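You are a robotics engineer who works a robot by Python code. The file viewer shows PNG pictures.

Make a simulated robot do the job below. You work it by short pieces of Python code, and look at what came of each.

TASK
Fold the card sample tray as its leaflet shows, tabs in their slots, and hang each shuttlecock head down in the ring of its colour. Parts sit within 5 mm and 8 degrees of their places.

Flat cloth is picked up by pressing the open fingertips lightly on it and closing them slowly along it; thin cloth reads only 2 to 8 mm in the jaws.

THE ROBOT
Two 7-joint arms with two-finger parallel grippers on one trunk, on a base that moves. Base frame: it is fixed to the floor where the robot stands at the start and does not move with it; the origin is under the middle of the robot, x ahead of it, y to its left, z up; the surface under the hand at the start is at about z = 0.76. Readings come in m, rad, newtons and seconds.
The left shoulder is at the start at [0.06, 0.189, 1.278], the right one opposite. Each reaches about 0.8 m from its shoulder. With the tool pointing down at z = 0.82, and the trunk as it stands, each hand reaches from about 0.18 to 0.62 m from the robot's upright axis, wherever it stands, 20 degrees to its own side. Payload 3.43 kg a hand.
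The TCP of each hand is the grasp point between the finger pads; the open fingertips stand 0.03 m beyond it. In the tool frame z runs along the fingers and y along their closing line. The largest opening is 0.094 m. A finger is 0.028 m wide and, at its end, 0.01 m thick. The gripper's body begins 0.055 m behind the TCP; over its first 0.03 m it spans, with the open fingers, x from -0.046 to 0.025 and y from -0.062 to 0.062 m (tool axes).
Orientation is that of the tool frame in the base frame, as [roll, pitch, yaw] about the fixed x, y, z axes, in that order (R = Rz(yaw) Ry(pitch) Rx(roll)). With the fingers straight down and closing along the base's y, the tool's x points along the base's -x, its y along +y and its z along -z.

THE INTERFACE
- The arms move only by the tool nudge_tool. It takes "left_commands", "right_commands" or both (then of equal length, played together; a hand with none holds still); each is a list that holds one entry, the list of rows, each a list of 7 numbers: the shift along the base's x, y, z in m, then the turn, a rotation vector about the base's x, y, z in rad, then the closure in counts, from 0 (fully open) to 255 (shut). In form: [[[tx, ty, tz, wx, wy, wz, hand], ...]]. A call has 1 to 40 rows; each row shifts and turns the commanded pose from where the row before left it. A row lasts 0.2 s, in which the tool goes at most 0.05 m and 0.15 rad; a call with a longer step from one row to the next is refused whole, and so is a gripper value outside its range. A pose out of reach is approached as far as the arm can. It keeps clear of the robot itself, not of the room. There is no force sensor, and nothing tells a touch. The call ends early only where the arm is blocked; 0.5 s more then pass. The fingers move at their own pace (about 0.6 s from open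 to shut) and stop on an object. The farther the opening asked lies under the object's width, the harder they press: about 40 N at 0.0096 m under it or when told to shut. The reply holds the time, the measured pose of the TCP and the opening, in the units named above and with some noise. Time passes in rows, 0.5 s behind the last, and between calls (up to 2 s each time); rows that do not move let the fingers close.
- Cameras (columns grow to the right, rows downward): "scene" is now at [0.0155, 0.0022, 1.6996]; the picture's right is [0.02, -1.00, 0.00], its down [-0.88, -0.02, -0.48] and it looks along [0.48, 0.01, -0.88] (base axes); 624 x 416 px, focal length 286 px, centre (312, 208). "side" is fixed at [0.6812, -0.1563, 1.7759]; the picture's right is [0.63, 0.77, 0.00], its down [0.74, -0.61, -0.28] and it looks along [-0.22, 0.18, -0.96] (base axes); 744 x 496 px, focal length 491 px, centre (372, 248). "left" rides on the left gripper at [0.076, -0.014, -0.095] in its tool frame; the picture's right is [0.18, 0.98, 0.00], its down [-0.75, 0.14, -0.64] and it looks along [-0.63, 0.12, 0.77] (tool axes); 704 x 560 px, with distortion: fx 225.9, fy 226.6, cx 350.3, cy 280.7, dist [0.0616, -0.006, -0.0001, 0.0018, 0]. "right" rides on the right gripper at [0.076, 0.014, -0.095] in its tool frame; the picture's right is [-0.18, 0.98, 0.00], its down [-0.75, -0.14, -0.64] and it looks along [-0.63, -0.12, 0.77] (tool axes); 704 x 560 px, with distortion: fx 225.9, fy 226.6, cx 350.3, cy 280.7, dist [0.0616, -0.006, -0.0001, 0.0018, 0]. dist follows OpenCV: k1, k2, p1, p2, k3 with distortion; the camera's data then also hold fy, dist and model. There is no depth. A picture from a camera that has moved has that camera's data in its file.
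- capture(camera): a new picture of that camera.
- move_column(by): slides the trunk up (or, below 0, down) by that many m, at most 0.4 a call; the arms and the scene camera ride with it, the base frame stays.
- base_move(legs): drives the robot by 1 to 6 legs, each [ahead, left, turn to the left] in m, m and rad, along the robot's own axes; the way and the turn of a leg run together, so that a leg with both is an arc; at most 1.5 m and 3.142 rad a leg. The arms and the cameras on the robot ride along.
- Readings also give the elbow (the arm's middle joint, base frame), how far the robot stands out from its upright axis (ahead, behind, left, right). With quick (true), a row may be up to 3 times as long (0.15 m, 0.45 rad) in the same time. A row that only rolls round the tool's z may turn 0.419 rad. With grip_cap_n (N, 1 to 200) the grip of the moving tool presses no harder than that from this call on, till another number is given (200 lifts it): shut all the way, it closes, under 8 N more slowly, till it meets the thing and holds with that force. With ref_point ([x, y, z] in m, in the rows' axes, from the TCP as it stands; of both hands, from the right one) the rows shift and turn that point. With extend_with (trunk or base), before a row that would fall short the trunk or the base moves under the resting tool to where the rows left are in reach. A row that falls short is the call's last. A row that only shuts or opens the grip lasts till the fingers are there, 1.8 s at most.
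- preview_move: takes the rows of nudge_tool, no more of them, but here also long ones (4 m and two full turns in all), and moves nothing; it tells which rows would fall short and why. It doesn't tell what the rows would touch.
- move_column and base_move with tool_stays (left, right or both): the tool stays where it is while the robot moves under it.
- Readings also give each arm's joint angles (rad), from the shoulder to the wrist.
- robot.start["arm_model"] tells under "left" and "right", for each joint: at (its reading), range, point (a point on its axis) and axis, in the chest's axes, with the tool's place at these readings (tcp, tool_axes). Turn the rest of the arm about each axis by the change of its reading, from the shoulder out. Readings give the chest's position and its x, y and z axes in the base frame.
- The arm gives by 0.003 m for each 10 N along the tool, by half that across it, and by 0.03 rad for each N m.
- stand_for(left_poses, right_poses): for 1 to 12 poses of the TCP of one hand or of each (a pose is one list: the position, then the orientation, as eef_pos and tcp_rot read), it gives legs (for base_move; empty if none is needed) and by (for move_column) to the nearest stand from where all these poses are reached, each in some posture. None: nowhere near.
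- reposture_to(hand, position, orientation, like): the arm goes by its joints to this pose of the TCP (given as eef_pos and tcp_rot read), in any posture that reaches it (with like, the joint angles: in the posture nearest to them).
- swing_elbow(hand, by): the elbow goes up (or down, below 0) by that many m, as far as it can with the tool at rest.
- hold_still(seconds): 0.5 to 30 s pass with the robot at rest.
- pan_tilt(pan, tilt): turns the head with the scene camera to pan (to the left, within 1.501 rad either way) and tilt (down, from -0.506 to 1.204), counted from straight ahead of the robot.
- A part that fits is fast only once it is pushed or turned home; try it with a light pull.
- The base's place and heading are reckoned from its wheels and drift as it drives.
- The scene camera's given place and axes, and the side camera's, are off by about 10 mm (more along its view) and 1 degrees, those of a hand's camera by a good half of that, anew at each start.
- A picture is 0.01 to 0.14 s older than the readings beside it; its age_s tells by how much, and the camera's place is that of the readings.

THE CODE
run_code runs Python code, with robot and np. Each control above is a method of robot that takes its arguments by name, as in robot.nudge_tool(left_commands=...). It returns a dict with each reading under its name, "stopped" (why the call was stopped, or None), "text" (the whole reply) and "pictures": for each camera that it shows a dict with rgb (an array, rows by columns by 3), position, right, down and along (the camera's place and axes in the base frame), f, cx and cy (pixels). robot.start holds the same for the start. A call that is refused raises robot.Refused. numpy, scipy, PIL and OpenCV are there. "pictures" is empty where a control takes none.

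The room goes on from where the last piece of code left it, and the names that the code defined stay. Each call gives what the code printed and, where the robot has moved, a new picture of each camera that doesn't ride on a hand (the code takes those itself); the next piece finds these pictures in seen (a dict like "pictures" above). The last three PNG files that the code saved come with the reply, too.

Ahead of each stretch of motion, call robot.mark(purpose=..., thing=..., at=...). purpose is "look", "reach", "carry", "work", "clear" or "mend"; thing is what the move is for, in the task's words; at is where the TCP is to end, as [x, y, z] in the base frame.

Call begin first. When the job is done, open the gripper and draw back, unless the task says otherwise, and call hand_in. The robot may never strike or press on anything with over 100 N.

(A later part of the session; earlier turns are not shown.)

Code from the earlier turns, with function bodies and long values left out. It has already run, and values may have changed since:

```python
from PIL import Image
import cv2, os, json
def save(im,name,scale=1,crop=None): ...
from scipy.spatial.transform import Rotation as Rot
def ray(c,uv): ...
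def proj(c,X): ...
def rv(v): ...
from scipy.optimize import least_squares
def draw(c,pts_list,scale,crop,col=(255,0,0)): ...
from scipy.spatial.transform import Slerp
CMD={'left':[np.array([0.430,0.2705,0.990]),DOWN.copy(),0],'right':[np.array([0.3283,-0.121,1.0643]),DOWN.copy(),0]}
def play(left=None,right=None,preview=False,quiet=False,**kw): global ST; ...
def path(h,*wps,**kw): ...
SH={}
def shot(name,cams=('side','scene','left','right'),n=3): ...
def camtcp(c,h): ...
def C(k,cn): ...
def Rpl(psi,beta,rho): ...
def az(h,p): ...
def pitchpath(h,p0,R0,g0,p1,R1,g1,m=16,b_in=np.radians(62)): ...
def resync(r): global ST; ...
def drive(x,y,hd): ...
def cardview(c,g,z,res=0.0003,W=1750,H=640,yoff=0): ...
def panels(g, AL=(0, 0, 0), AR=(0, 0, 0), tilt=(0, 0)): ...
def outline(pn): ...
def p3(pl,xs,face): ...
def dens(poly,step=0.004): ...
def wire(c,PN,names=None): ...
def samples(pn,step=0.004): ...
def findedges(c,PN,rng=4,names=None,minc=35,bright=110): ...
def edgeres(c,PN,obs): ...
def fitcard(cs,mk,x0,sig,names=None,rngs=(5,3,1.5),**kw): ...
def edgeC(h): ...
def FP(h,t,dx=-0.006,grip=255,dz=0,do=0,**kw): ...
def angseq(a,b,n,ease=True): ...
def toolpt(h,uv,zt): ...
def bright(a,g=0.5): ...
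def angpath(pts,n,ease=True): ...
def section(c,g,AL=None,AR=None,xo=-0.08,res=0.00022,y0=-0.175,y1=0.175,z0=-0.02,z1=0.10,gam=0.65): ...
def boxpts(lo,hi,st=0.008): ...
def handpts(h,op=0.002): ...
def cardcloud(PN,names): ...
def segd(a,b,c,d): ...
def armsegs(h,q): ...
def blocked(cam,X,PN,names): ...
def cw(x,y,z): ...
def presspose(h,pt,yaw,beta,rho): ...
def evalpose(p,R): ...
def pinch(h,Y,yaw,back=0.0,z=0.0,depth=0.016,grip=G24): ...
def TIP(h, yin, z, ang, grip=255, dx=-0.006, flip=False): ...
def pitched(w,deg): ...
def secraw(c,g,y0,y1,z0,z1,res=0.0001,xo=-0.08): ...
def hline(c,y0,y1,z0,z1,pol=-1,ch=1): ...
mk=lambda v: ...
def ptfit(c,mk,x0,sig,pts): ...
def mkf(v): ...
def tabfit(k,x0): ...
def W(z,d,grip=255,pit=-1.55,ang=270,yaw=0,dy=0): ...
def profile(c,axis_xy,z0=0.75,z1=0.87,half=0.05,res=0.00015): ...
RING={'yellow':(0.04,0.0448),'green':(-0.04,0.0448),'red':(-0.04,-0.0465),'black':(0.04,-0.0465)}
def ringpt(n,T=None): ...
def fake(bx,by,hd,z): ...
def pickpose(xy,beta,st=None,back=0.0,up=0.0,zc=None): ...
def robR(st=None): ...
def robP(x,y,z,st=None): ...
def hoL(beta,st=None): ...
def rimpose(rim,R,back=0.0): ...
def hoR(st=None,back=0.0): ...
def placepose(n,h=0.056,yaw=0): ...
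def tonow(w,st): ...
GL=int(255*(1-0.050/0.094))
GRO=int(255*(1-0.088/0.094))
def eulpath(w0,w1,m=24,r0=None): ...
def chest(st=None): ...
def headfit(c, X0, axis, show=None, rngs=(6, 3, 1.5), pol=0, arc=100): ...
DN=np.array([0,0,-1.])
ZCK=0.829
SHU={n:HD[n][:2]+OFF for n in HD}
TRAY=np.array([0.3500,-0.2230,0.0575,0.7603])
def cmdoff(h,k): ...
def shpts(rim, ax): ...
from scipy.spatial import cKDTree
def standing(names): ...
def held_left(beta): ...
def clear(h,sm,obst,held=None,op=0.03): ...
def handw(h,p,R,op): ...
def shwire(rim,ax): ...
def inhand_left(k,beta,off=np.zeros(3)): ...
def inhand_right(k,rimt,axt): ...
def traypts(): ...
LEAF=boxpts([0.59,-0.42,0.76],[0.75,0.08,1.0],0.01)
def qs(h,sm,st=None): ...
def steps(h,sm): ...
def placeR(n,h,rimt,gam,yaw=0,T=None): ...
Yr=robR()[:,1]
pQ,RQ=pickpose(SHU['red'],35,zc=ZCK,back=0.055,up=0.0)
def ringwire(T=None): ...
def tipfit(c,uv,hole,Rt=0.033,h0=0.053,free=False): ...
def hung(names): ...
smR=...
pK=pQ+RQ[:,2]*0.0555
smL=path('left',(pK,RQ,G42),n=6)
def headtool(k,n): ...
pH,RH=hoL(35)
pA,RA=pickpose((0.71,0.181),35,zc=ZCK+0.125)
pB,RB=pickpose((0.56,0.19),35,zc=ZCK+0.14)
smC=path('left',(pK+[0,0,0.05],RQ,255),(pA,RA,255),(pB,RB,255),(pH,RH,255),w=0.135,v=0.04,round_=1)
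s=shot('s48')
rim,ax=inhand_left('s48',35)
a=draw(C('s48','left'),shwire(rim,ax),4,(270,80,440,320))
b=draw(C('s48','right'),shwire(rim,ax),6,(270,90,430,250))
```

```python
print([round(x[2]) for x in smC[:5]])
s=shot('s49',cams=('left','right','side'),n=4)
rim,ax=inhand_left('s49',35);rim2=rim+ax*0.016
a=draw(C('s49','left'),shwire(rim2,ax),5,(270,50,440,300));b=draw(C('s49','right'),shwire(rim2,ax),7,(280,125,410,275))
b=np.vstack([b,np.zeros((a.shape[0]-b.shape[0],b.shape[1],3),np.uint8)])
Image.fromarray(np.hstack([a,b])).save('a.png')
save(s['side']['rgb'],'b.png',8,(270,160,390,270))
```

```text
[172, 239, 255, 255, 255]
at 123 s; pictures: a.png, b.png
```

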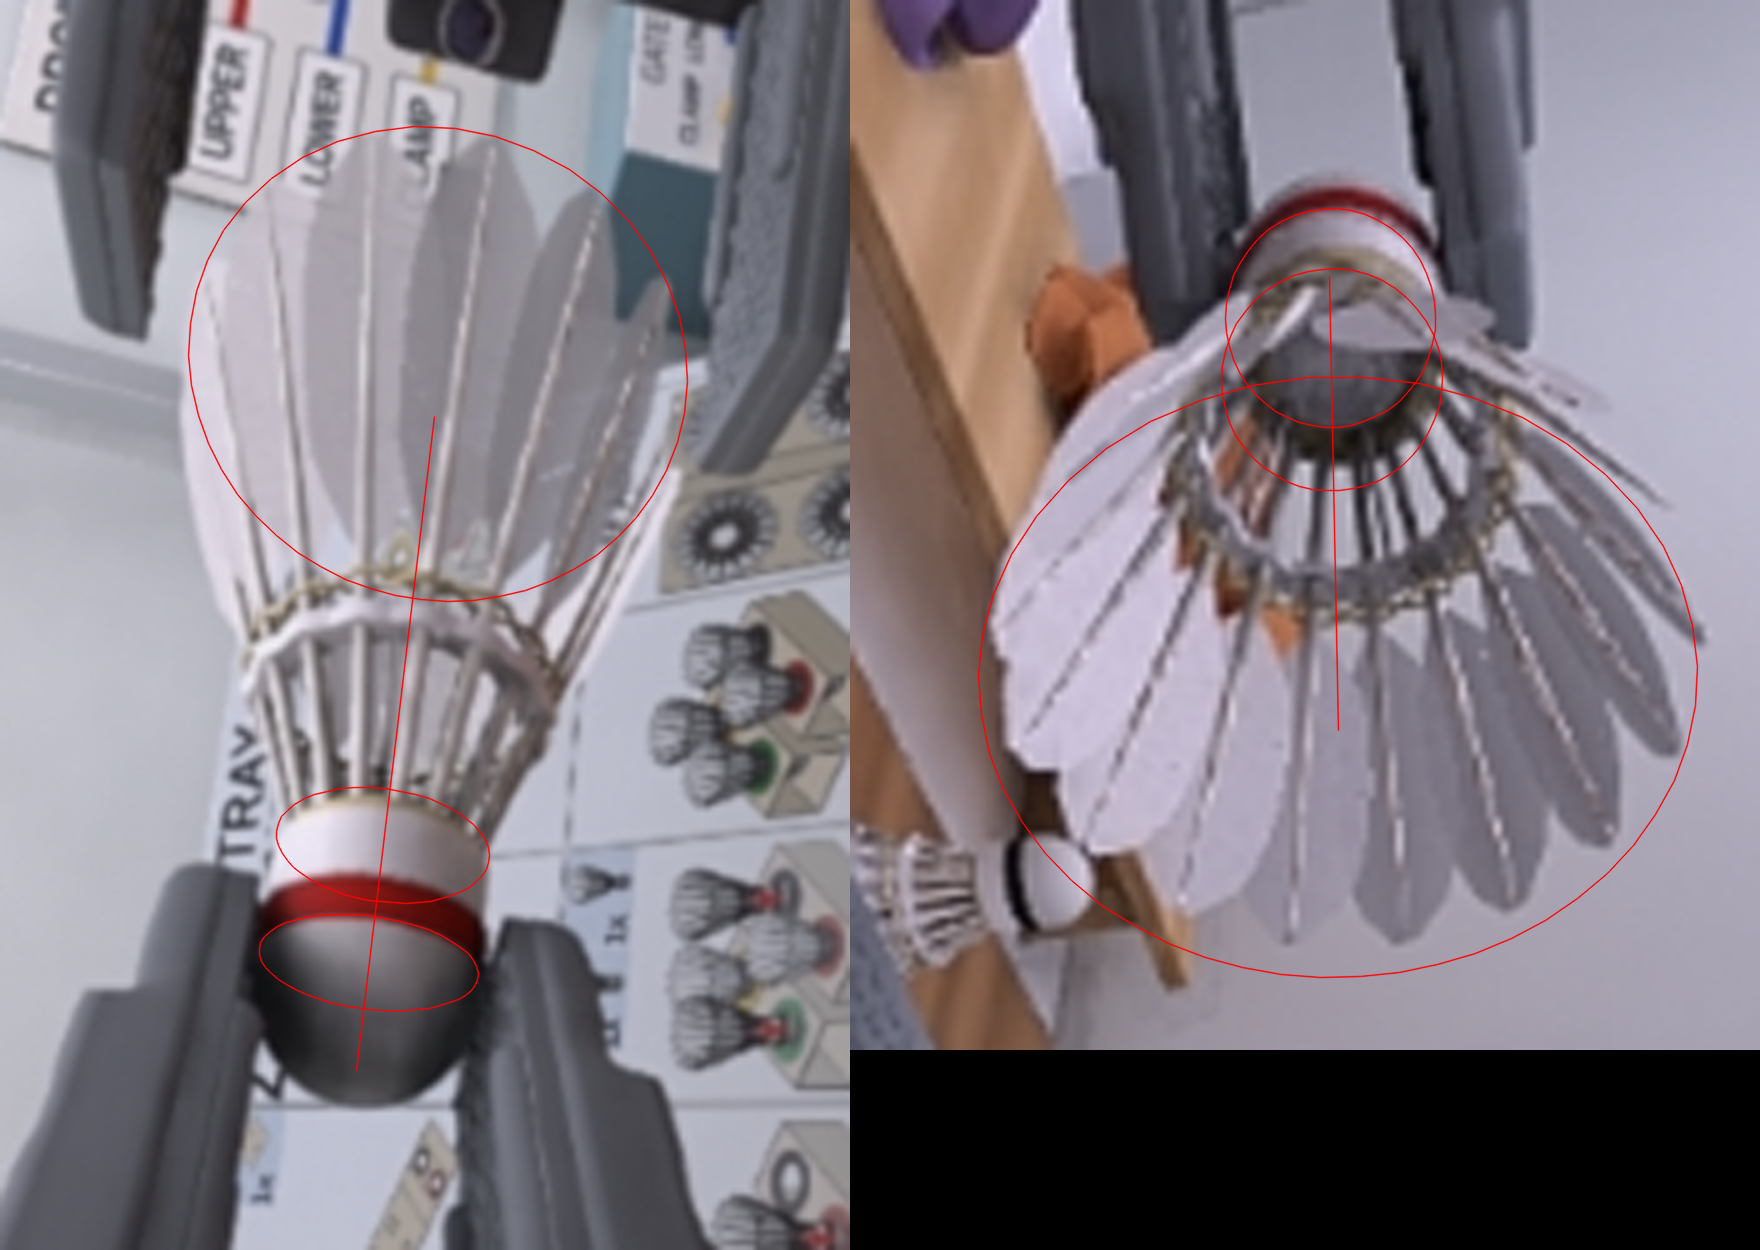

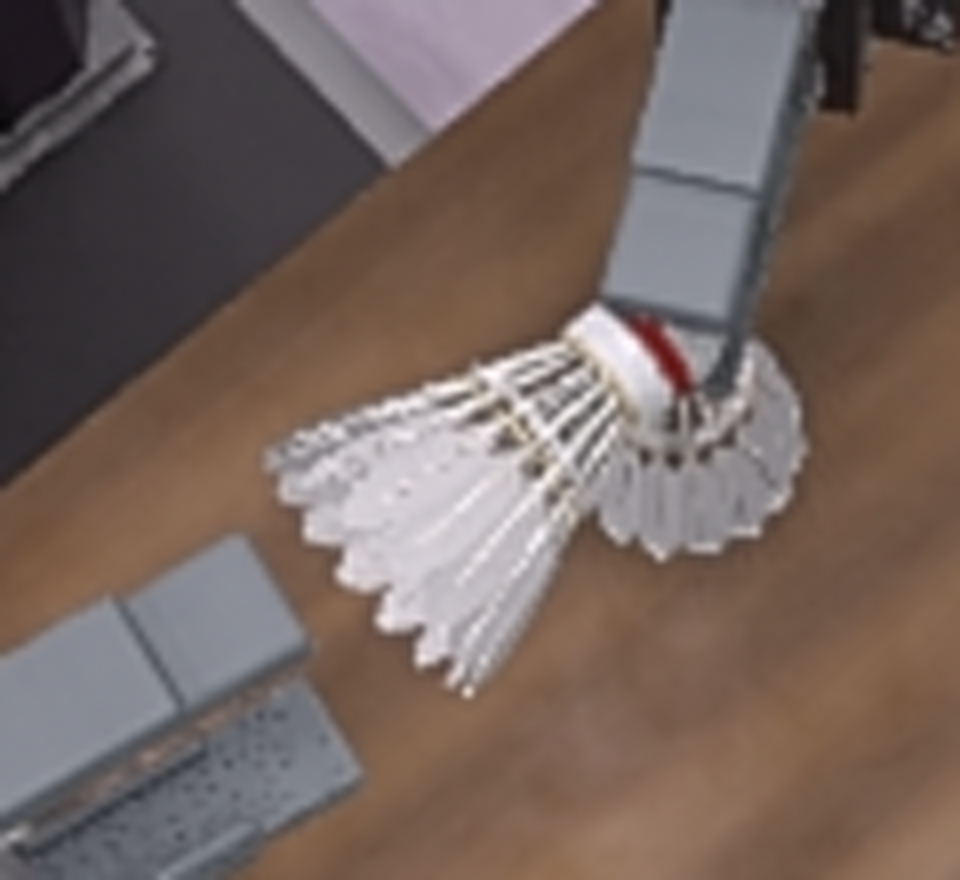

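```python
def uncrop(pts,sc,x0,y0,dx=0): return (np.array(pts,float)-[dx,0]+0.5)/sc-0.5+[x0,y0]
def fit2(obs,rim0,ax0,head=None,Rt=0.033,sax=0.1):
    # obs: list of (camera, consecutive tips); head: (camera, centre pixel ray point)
    def ring(v,ph,sg,n):
        ax=rv(v[3]*E1+v[4]*E2)@ax0;e1=np.cross(ax,E2);e1/=np.linalg.norm(e1);e2=np.cross(ax,e1);t=ph+sg*np.arange(n)*np.pi/8
        return v[:3]+Rt*(np.cos(t)[:,None]*e1+np.sin(t)[:,None]*e2),ax
    E1=np.cross(ax0,[0.3,0.2,0.9]);E1/=np.linalg.norm(E1);E2=np.cross(ax0,E1);v0=np.r_[rim0,0,0];init=[]
    for c,uv in obs:
        init.append(min([(np.linalg.norm(proj(c,ring(v0,ph,sg,len(uv))[0])-uv),ph,sg) for ph in np.arange(0,6.28,0.05) for sg in (1,-1)]))
    def f(v):
        e=[(proj(c,ring(v,v[5+i],init[i][2],len(uv))[0])-uv).ravel() for i,(c,uv) in enumerate(obs)]
        ax=ring(v,0,1,1)[1]
        for c,X in (head or []): e.append(2*(proj(c,v[:3]-ax*0.083)-proj(c,X)).ravel())
        return np.r_[np.concatenate(e),v[3:5]/sax]
    z=least_squares(f,np.r_[v0,[i[1] for i in init]],x_scale=[.001]*3+[.02]*(2+len(obs)))
    return z.x[:3],ring(z.x,0,1,1)[1],np.sqrt(np.mean(z.fun**2))
cR,cL=C('s49','right'),C('s49','left')
uR=uncrop([(1000,640),(1020,745),(1085,840),(1180,910),(1288,942),(1398,942),(1507,910),(1608,843),(1677,752),(1703,638),(1672,508),(1607,408)],7,280,125,850)
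uL=uncrop([(205,262),(262,180),(370,135),(492,143),(597,192),(663,280)],5,270,50)
X,n_,e=headfit(cL,rim2-ax*0.083,ax,arc=55,rngs=(4,2,1.5));print(X,n_,e,rim2-ax*0.083)
for ob,hd in [([(cR,uR)],None),([(cL,uL)],[(cL,X)]),([(cR,uR),(cL,uL)],None),([(cR,uR),(cL,uL)],[(cL,X)])]:
    a_,b_,e=fit2(ob,rim2,ax,hd);print(a_*1000,b_,round(e,2),(a_-rim2)*1000)
print(cmdoff('right','s49'),cmdoff('left','s49'))
```

```text
[0.405 0.029 0.975] 41 0.06741817053689626 [0.405 0.025 0.975]
[406.134 -56.984 976.995] [ 0.036 -0.998  0.044] 0.63 [-2.692  1.356  2.365]
[404.008 -54.235 975.278] [-0.007 -1.     0.007] 0.39 [-4.818  4.105  0.649]
[406.483 -56.363 976.775] [ 0.028 -0.998  0.058] 0.76 [-2.343  1.977  2.146]
[406.069 -56.199 976.584] [-0.011 -1.     0.027] 1.13 [-2.758  2.141  1.954]
[ 0.    -0.001  0.001] [-0.002 -0.001 -0.   ]
at 123 s; pictures: none, as the robot has not moved
```

```python
rim=np.array([0.406,-0.0563,0.9763]);ax=np.array([0.012,-1,0.015]);ax/=np.linalg.norm(ax)
_,RR=hoR();RR=rv([0,0,-0.02])@RR
pR,RR=rimpose(rim-cmdoff('right','s49')*0.7,RR)
sm=path('right',(pR,RR,GRO),n=4)
print(pR,clear('right',sm,shpts(rim,ax),op=0.088))
robot.mark(purpose='reach',thing='red shuttlecock',at=[float(x) for x in pR])
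r=play(right=sm)
s=shot('s50',cams=('left','right'))
tp,tR=camtcp(SH['s50']['right'],'right');print('rim in right tool',tR.T@(rim-tp)*1000,tR.T@ax)
a=draw(C('s50','left'),shwire(rim,ax),3,(230,30,480,330));b=draw(C('s50','right'),shwire(rim,ax),3,(230,90,480,390))
Image.fromarray(np.hstack([a,b])).save('a.png')
```

```text
[ 0.403 -0.073  0.976] [17. 10. 10. 10.]
t 124.3 stopped None
left pos [387.3  51.  976.1] err mm [-1.4 -1.1  1.1] rot err deg [0.2 0.2 0.1] open 0.0273 q [ 0.157  1.108  0.463  2.087 -1.166 -1.787  1.098]
right pos [401.7 -73.7 975.9] err mm [-1.5 -0.6 -0. ] rot err deg [0.  0.1 0. ] open 0.0874 q [ 0.293  1.124  0.307  1.871 -1.67  -1.555  1.41 ]
chest [0.0174, -0.0178, 1.1924] base [0.0119, -0.0163, 0.037]
rim in right tool [-1.612  0.626 18.744] [-0.163  0.014 -0.987]
at 124 s; pictures: scene, side, a.png
```

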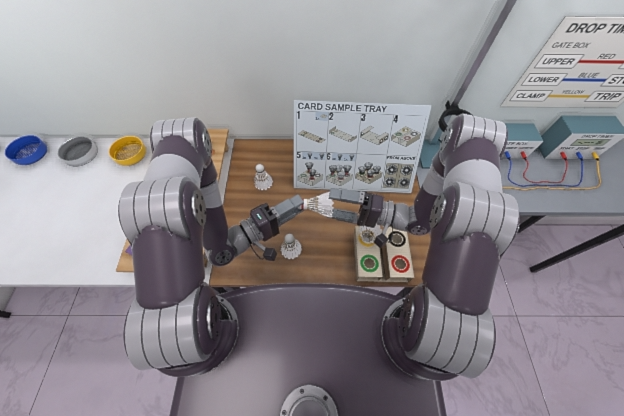

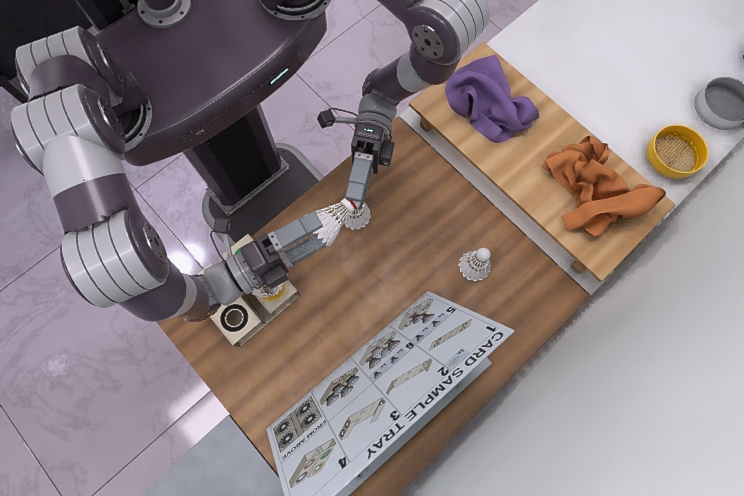

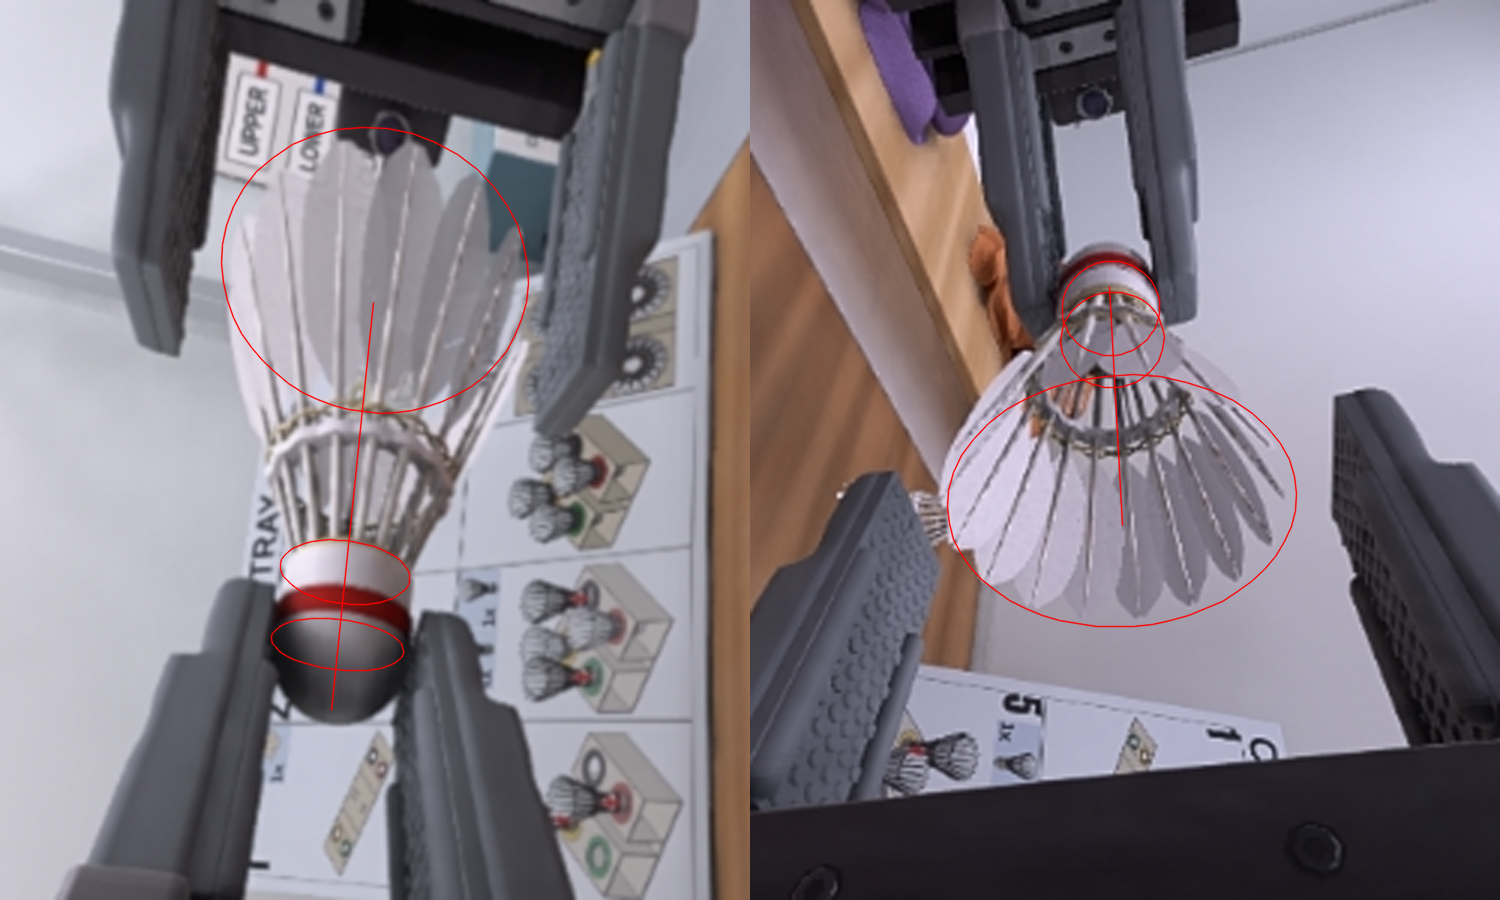

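```python
r=play(right=[(pR,RR,255)],grip_cap_n=4)
if 0.064<r['right_opening']<0.072:
    robot.mark(purpose='clear',thing='red shuttlecock',at=[float(x) for x in pH])
    r=play(left=[(pH,RH,GL)])
s=shot('s51',cams=('left','right'),n=4)
a=draw(C('s51','left'),[],5,(270,50,440,300));b=draw(C('s51','right'),[],7,(280,145,425,315))
b=np.vstack([b,np.zeros((a.shape[0]-b.shape[0],b.shape[1],3),np.uint8)])
Image.fromarray(np.hstack([a,b])).save('a.png')
```

```text
t 126.4 stopped None
left pos [387.3  50.8 976.2] err mm [-1.4 -1.3  1.2] rot err deg [0.  0.2 0.1] open 0.0273 q [ 0.155  1.11   0.463  2.087 -1.166 -1.789  1.1  ]
right pos [401.5 -74.  975.4] err mm [-1.7 -0.9 -0.5] rot err deg [0.  0.1 0. ] open 0.0686 q [ 0.293  1.126  0.309  1.869 -1.672 -1.555  1.408]
chest [0.0174, -0.0179, 1.1924] base [0.0119, -0.0163, 0.037]
t 127.0 stopped None
left pos [387.4  50.6 975.9] err mm [-1.3 -1.5  0.9] rot err deg [0.1 0.  0.1] open 0.0504 q [ 0.154  1.112  0.463  2.084 -1.164 -1.791  1.098]
right pos [401.5 -74.2 975.5] err mm [-1.7 -1.1 -0.4] rot err deg [0.  0.1 0. ] open 0.0686 q [ 0.293  1.126  0.307  1.869 -1.672 -1.555  1.41 ]
chest [0.0175, -0.0179, 1.1924] base [0.0119, -0.0163, 0.037]
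at 127 s; pictures: scene, side, a.png
```

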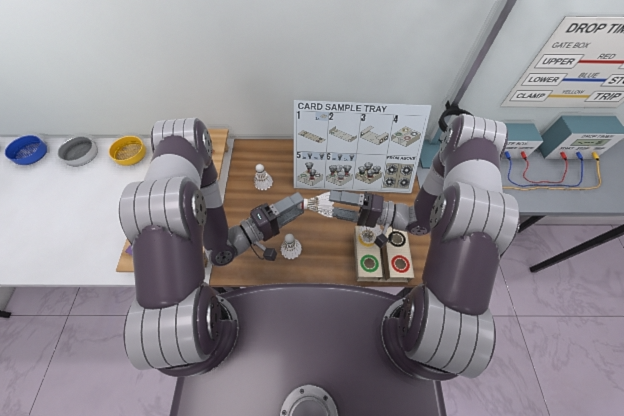

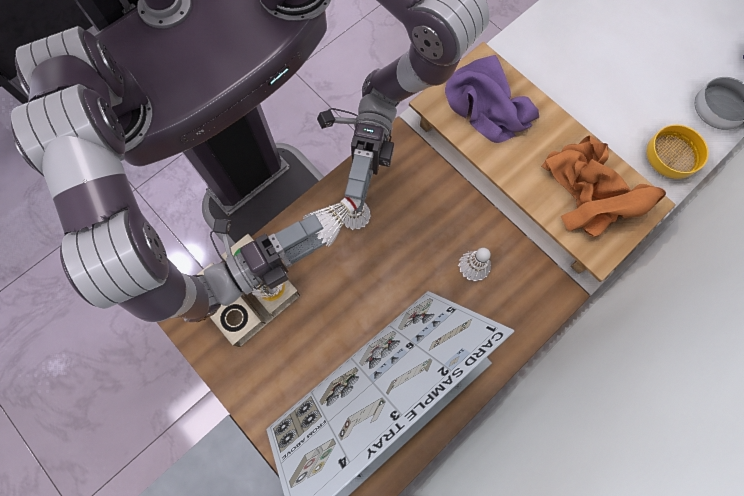

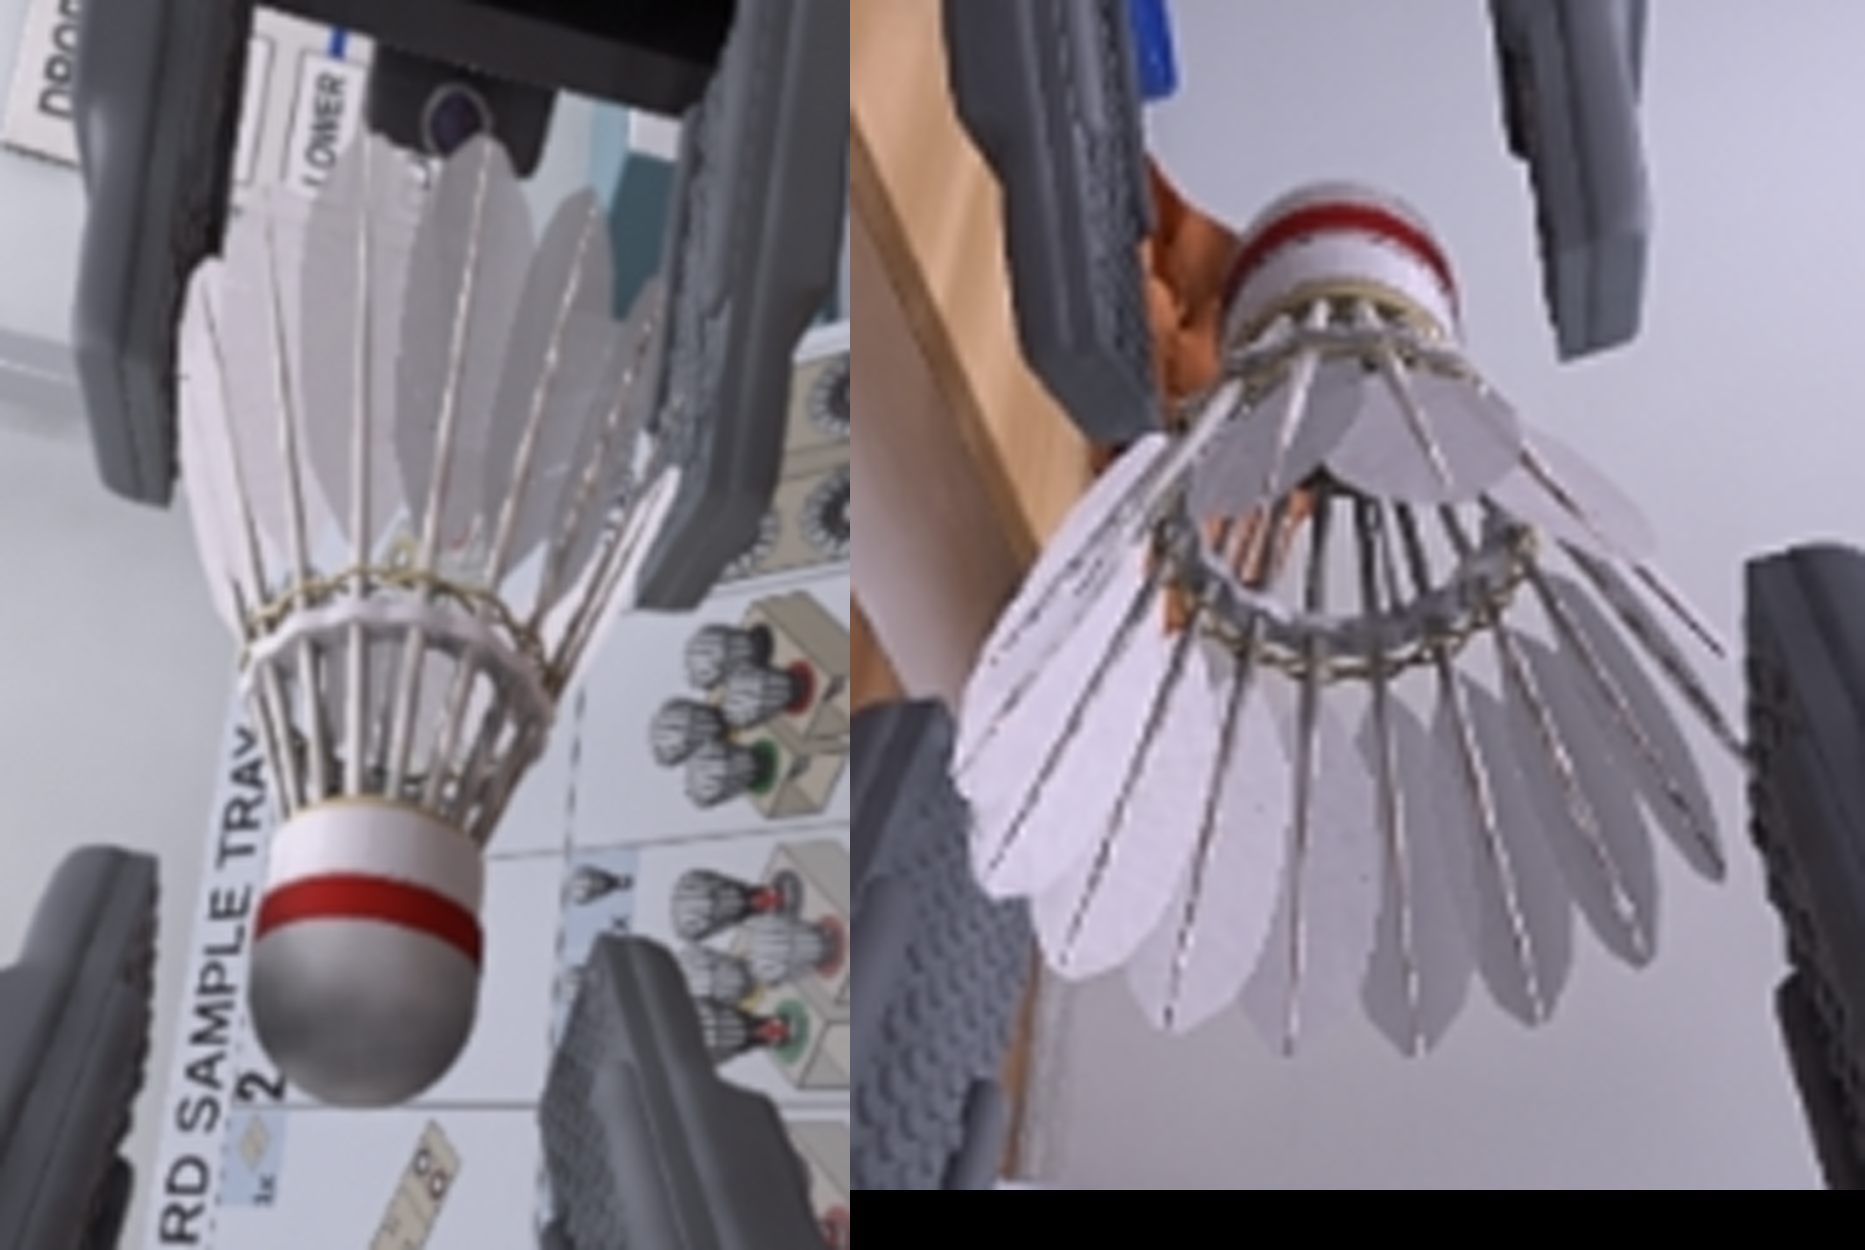

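```python
cR,cL=C('s51','right'),C('s51','left')
uR=uncrop([(955,778),(988,885),(1060,975),(1167,1035),(1290,1055),(1420,1056),(1540,1025),(1645,965),(1722,880),(1752,772),(1725,657),(1652,548)],7,280,145,850)
XR,n_,e=headfit(cR,rim-ax*0.083,ax,arc=70,rngs=(4,2,1.5));print(XR,n_,e)
XL,n_,e=headfit(cL,rim-ax*0.083,ax,arc=95,rngs=(4,2,1.5));print(XL,n_,e)
tp,tR=camtcp(SH['s51']['right'],'right')
for hd in ([(cR,XR)],[(cR,XR),(cL,XL)]):
    a_,b_,e=fit2([(cR,uR)],rim,ax,hd);print(a_*1000,b_,round(e,2),'tool',tR.T@(a_-tp)*1000,tR.T@b_)
a_,b_,e=fit2([(cR,uR)],rim,ax,[(cR,XR)])
RIMT,AXT=tR.T@(a_-tp),tR.T@b_
def placeR2(n,h,rimt,axt,yaw=0):
    R=Rpl(TRAY[2]+yaw,np.arctan2(-axt[0],-axt[2]),0);u=R@axt;R=rv(np.cross(u,[0,0,1]))@R
    return ringpt(n)+[0,0,h]-R@rimt,R
pP,RP=placeR2('red',0.118,RIMT,AXT);print(pP,RP@AXT)
pMid=np.array([0.345,-0.19,1.0]);RMid=Slerp([0,1],Rot.from_matrix([RR,RP]))(0.6).as_matrix()
smR=path('right',(pR-Yr*0.02,RR,255),(pMid,RMid,255),(pP+[0.005,0.015,0.035],RP,255),(pP,RP,255),n=19,round_=1)
HR=shpts(RIMT,AXT)
print(steps('right',smR));print(qs('right',smR)[::2])
print('R vs tray',clear('right',smR,np.vstack([traypts(),hung(['yellow']),standing(['green'])]),HR,op=0.068))
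BG=22
pQ,RQ=pickpose(SHU['green'],BG,zc=ZCK,back=0.055)
smL=path('left',(pH+Yr*0.03,RH,GL),(pQ-RQ[:,2]*0.03,RQ,GL),(pQ,RQ,GL),n=19,round_=1)
print(pQ,steps('left',smL));print(qs('left',smL)[::2])
print('L vs green',clear('left',smL,standing(['green']),op=0.05))
print('held vs left',[round(cKDTree(handw('left',a[0],a[1],0.05)).query(HR@b[1].T+b[0])[0].min()*1000) for a,b in zip(smL[:8],smR)])
play(left=smL,right=smR,preview=True)
```

```text
[0.403 0.018 0.975] 41 0.1789903698017759
[0.401 0.03  0.976] 39 0.08714599327660423
[405.568 -55.55  975.771] [-0.024 -0.999  0.023] 1.03 tool [-1.06   0.487 19.857] [-0.126  0.024 -0.992]
[405.874 -55.147 975.689] [-0.026 -1.     0.012] 1.15 tool [-1.302  0.404 20.302] [-0.125  0.012 -0.992]
[ 0.309 -0.273  0.949] [-0.  0.  1.]
(np.float64(0.018), np.float64(0.1))
[[ 0.32  1.13  0.3   1.86 -1.7  -1.55  1.42]
 [ 0.4   1.02  0.3   1.94 -1.76 -1.4   1.43]
 [ 0.45  0.87  0.29  2.06 -1.8  -1.2   1.43]
 [ 0.47  0.73  0.27  2.17 -1.83 -1.02  1.44]
 [ 0.48  0.6   0.25  2.27 -1.86 -0.84  1.46]
 [ 0.47  0.48  0.23  2.35 -1.88 -0.65  1.49]
 [ 0.44  0.4   0.24  2.41 -1.86 -0.46  1.48]
 [ 0.39  0.31  0.31  2.43 -1.77 -0.26  1.41]
 [ 0.33  0.1   0.63  2.29 -1.67 -0.06  1.33]
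 [ 0.4   0.    0.94  2.09 -1.66 -0.07  1.25]]
R vs tray [57. 61. 66. 67. 69. 71. 72. 75. 65. 54. 45. 36. 28. 28. 35. 47. 50. 35. 21.]
[0.33  0.071 0.908] (np.float64(0.014), np.float64(0.108))
[[ 0.24  1.11  0.45  2.07 -1.24 -1.74  1.11]
 [ 0.32  1.05  0.44  2.11 -1.3  -1.59  1.05]
 [ 0.32  0.95  0.44  2.18 -1.27 -1.42  0.94]
 [ 0.28  0.85  0.43  2.25 -1.19 -1.26  0.84]
 [ 0.2   0.75  0.43  2.32 -1.07 -1.11  0.72]
 [ 0.1   0.66  0.44  2.38 -0.9  -0.98  0.59]
 [-0.04  0.58  0.45  2.41 -0.68 -0.85  0.45]
 [-0.2   0.52  0.46  2.43 -0.4  -0.73  0.27]
 [-0.38  0.52  0.45  2.42 -0.05 -0.64  0.04]
 [-0.41  0.61  0.48  2.34 -0.   -0.67  0.  ]]
L vs green [76. 76. 73. 71. 70. 65. 61. 58. 56. 55. 56. 57. 59. 60. 62. 63. 61. 50. 38.]
held vs left [22, 37, 52, 62, 73, 84, 95, 108]
PREVIEW 19 every row is in reach
at 127 s; pictures: scene, side
```

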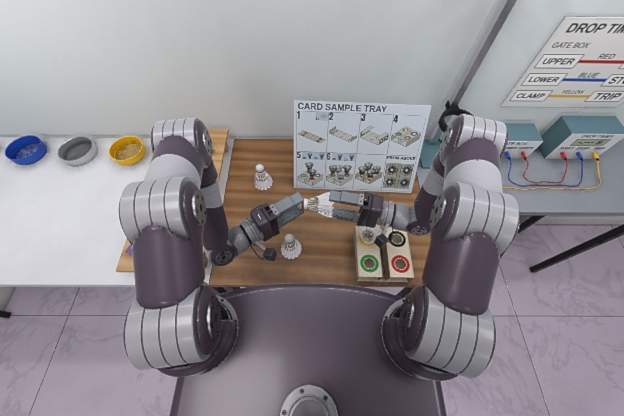

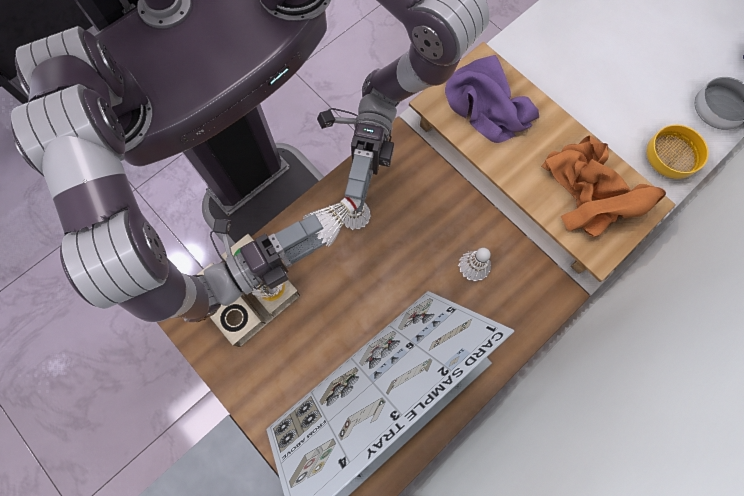

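```python
def bend(R,fw): return rv(-robR()[:,1]*fw)@R
SLR=Slerp([0,1],Rot.from_matrix([RR,RP]))
smR=path('right',(pR-Yr*0.02,RR,255),(np.array([0.355,-0.185,1.0]),bend(SLR(0.55).as_matrix(),0.16),255),(pP+[0.004,0.02,0.04],bend(SLR(0.92).as_matrix(),0.12),255),(pP,RP,255),n=19,round_=1)
print(steps('right',smR));print(qs('right',smR))
print('R vs tray',clear('right',smR,np.vstack([traypts(),hung(['yellow']),standing(['green'])]),HR,op=0.068))
print(np.array([x[1][:,2] for x in smR]))
play(left=smL,right=smR,preview=True)
```

```text
(np.float64(0.017), np.float64(0.097))
[[ 0.32  1.13  0.3   1.86 -1.7  -1.55  1.42]
 [ 0.36  1.1   0.3   1.88 -1.73 -1.5   1.42]
 [ 0.4   1.03  0.3   1.94 -1.75 -1.41  1.4 ]
 [ 0.43  0.95  0.3   2.   -1.76 -1.32  1.37]
 [ 0.45  0.88  0.3   2.06 -1.77 -1.23  1.35]
 [ 0.48  0.81  0.3   2.11 -1.77 -1.14  1.32]
 [ 0.49  0.74  0.3   2.17 -1.76 -1.06  1.3 ]
 [ 0.51  0.67  0.3   2.22 -1.75 -0.98  1.27]
 [ 0.52  0.6   0.3   2.27 -1.74 -0.89  1.23]
 [ 0.52  0.54  0.3   2.31 -1.71 -0.81  1.19]
 [ 0.53  0.48  0.31  2.35 -1.68 -0.72  1.16]
 [ 0.52  0.42  0.31  2.39 -1.65 -0.63  1.13]
 [ 0.52  0.37  0.33  2.41 -1.59 -0.54  1.08]
 [ 0.5   0.31  0.37  2.43 -1.52 -0.46  1.02]
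 [ 0.49  0.23  0.44  2.42 -1.42 -0.37  0.94]
 [ 0.47  0.12  0.59  2.36 -1.29 -0.28  0.83]
 [ 0.43  0.08  0.7   2.28 -1.23 -0.19  0.79]
 [ 0.4   0.07  0.79  2.2  -1.19 -0.11  0.78]
 [ 0.4   0.07  0.86  2.14 -1.18 -0.08  0.77]]
R vs tray [57. 60. 66. 67. 68. 72. 72. 75. 68. 56. 47. 36. 28. 23. 28. 41. 47. 31. 21.]
[[ 0.152  0.988 -0.   ]
 [ 0.154  0.987 -0.044]
 [ 0.159  0.978 -0.135]
 [ 0.166  0.96  -0.225]
 [ 0.174  0.934 -0.312]
 [ 0.184  0.9   -0.396]
 [ 0.195  0.857 -0.476]
 [ 0.208  0.808 -0.552]
 [ 0.221  0.751 -0.622]
 [ 0.236  0.687 -0.687]
 [ 0.243  0.617 -0.749]
 [ 0.245  0.539 -0.806]
 [ 0.245  0.457 -0.855]
 [ 0.245  0.37  -0.896]
 [ 0.243  0.279 -0.929]
 [ 0.241  0.186 -0.953]
 [ 0.196  0.109 -0.975]
 [ 0.148  0.056 -0.987]
 [ 0.125  0.031 -0.992]]
PREVIEW 19 every row is in reach
at 127 s; pictures: scene, side
```

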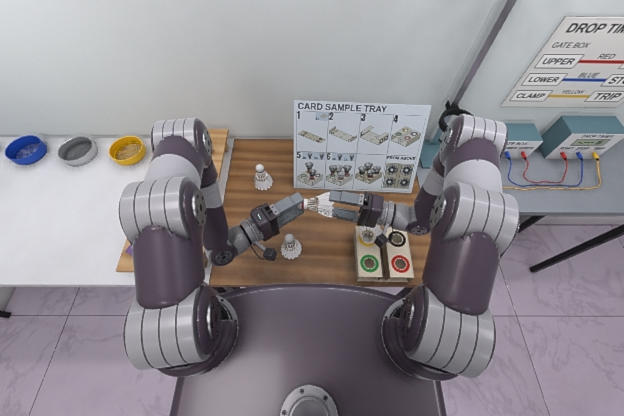

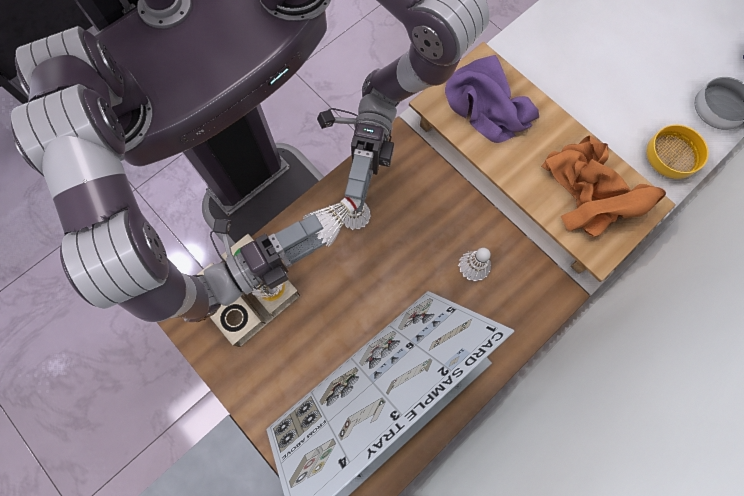

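```python
smR=path('right',(pR-Yr*0.02,RR,255),(np.array([0.350,-0.19,1.006]),bend(SLR(0.55).as_matrix(),0.14),255),(pP+[0.002,0.015,0.045],bend(SLR(0.92).as_matrix(),0.10),255),(pP,RP,255),n=19,round_=1)
print(clear('right',smR,np.vstack([traypts(),hung(['yellow']),standing(['green'])]),HR,op=0.068),[round(x[2]) for x in smR[:3]])
robot.mark(purpose='carry',thing='red shuttlecock',at=[float(x) for x in pP])
r=play(left=smL,right=smR)
s=shot('s52')
rim,ax=inhand_right('s52',RIMT,AXT);print((rim-ringpt('red'))*1000,ax,cmdoff('right','s52')*1000)
b=draw(C('s52','right'),shwire(rim,ax)+ringwire(),4,(230,60,600,330))
Image.fromarray(b).save('a.png');save(s['left']['rgb'],'c.png',1.5)
```

```text
[57. 61. 67. 69. 71. 74. 76. 79. 71. 61. 52. 43. 34. 30. 35. 47. 51. 34. 21.] [255, 255, 255]
t 132.0 stopped None
left pos [329.3  70.3 909.7] err mm [-1.  -0.8  1.9] rot err deg [ 0.  -0.1  0.1] open 0.0504 q [-0.422  0.468  0.627  2.26   0.009 -0.6    0.003]
right pos [ 309.2 -274.5  948.1] err mm [-0.  -1.6 -0.7] rot err deg [0.2 0.1 0.1] open 0.0686 q [ 0.414  0.066  0.827  2.162 -1.318 -0.08   0.888]
chest [0.0158, -0.0168, 1.1863] base [0.0119, -0.0163, 0.037]
[ -0.804  -2.514 116.943] [-0.    -0.003  1.   ] [-0.808 -2.583 -1.063]
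at 132 s; pictures: scene, side, a.png, c.png
```

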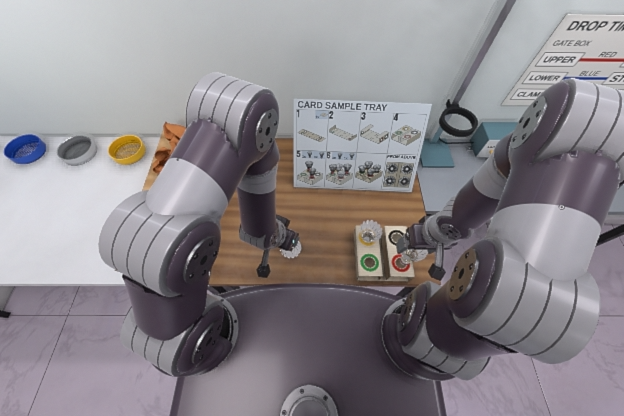

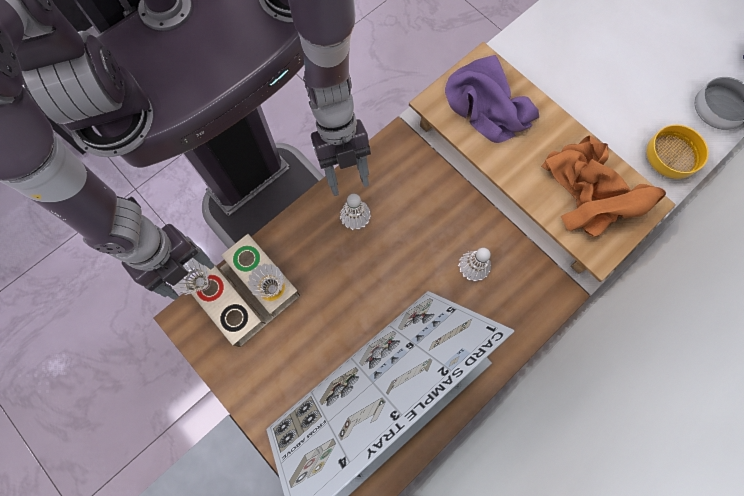

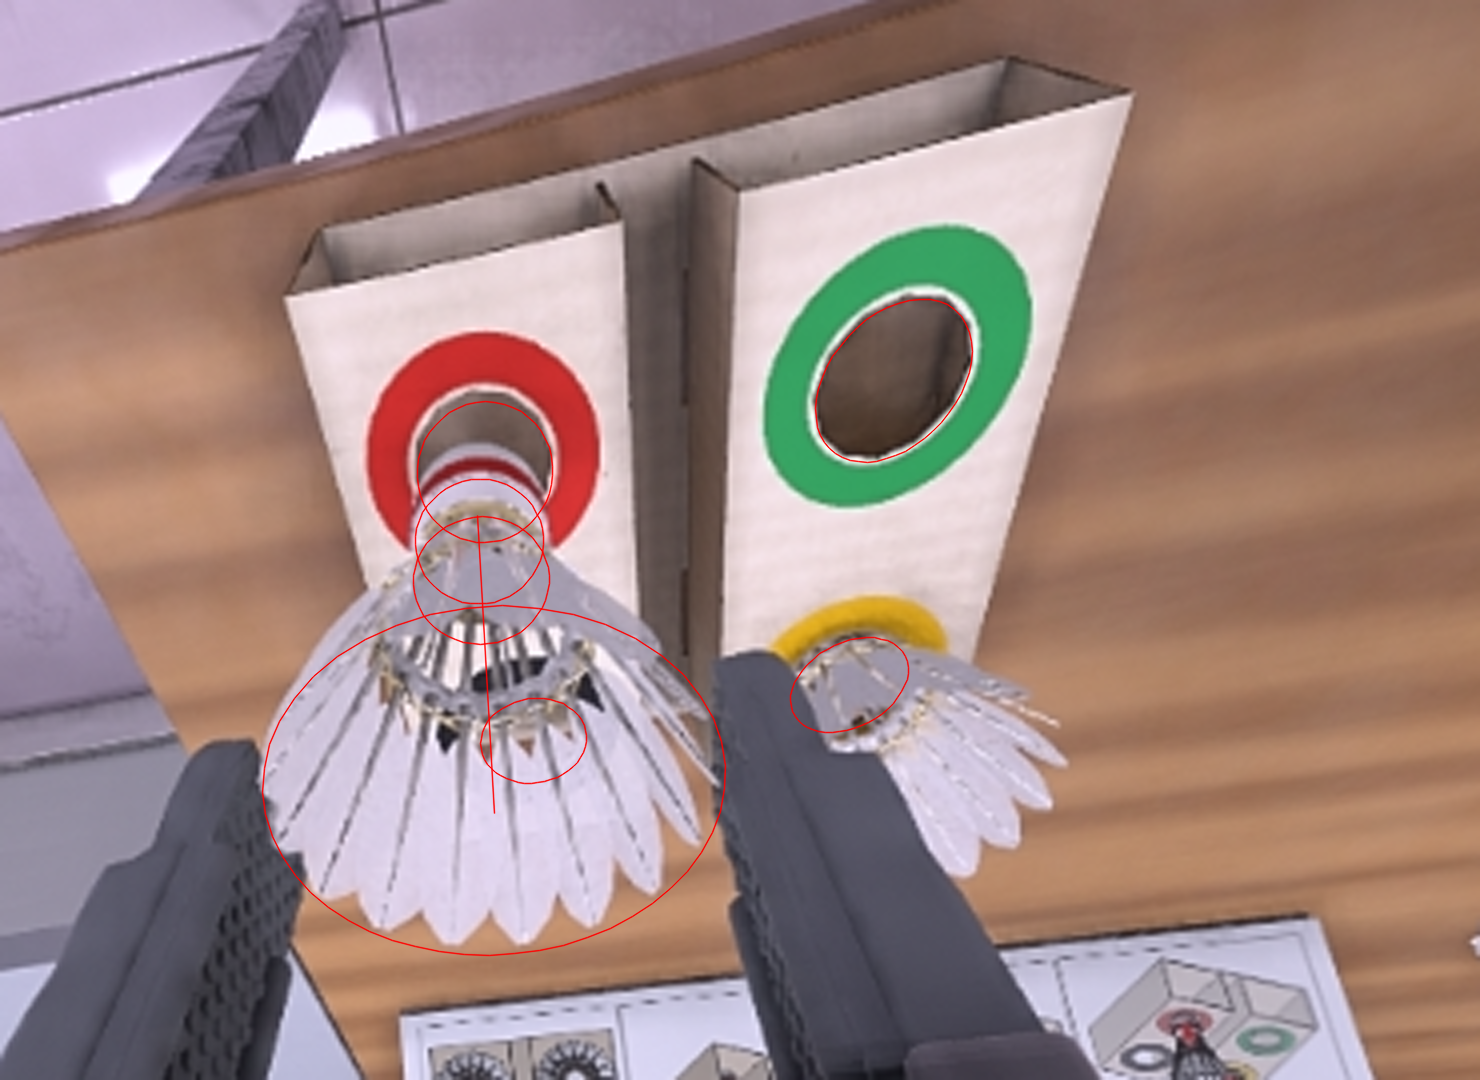

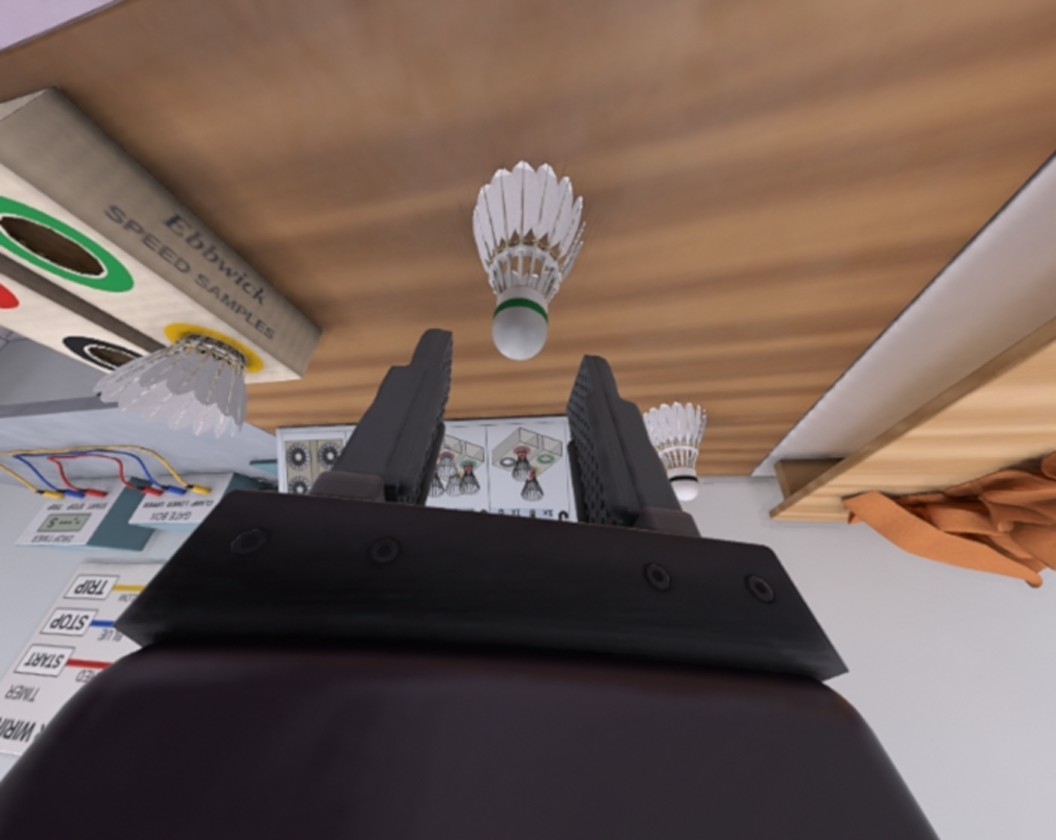

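```python
cR=C('s51','right');tp,tR=camtcp(SH['s51']['right'],'right')
X0=cR['position']+ray(cR,[[349.9,187.3]])[0]*np.linalg.norm(XL-cR['position'])
XR,n_,e=headfit(cR,X0,np.array([0.05,-1,0]),arc=45,rngs=(1.5,1.5));print(X0,XR,n_,e,XL,proj(cR,XR),proj(cR,XL))
for hd in ([(cR,X0)],[(cR,XR)],[(cR,XR),(cL,XL)]):
    a_,b_,e=fit2([(cR,uR)],np.array([0.406,-0.055,0.976]),np.array([0.05,-0.9987,0]),hd);print(a_*1000,b_,round(e,2),'tool',tR.T@(a_-tp)*1000,tR.T@b_)
RIMT,AXT=tR.T@(a_-tp),tR.T@b_
def holefit(c,n,rad=0.0272,show=False):
    X=ringpt(n).copy();img=cv2.GaussianBlur(np.asarray(c['rgb']).astype(np.float32),(0,0),0.6)
    return X
rim,ax=inhand_right('s52',RIMT,AXT)
t=np.linspace(0,2*np.pi,49)
b=draw(C('s52','right'),shwire(rim,ax)+ringwire()+[ringpt(n)+np.c_[0.027*np.cos(t),0.027*np.sin(t),0*t] for n in RING],7,(285,110,500,305))
Image.fromarray(b).save('a.png')
```

```text
[0.402 0.03  0.975] [0.404 0.031 0.975] 22 0.11883105012834266 [0.401 0.03  0.976] [[349.645 188.67 ]] [[350.212 186.309]]
[403.335 -58.131 975.788] [ 0.046 -0.999  0.003] 0.88 tool [ 0.759  0.504 16.97 ] [-0.196  0.003 -0.981]
[403.698 -57.727 975.796] [ 0.036 -0.999  0.008] 0.81 tool [ 0.461  0.511 17.424] [-0.186  0.008 -0.982]
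[406.599 -54.247 975.585] [ 0.035 -0.999  0.004] 1.56 tool [-1.883  0.301 21.301] [-0.185  0.005 -0.983]
at 132 s; pictures: a.png
```

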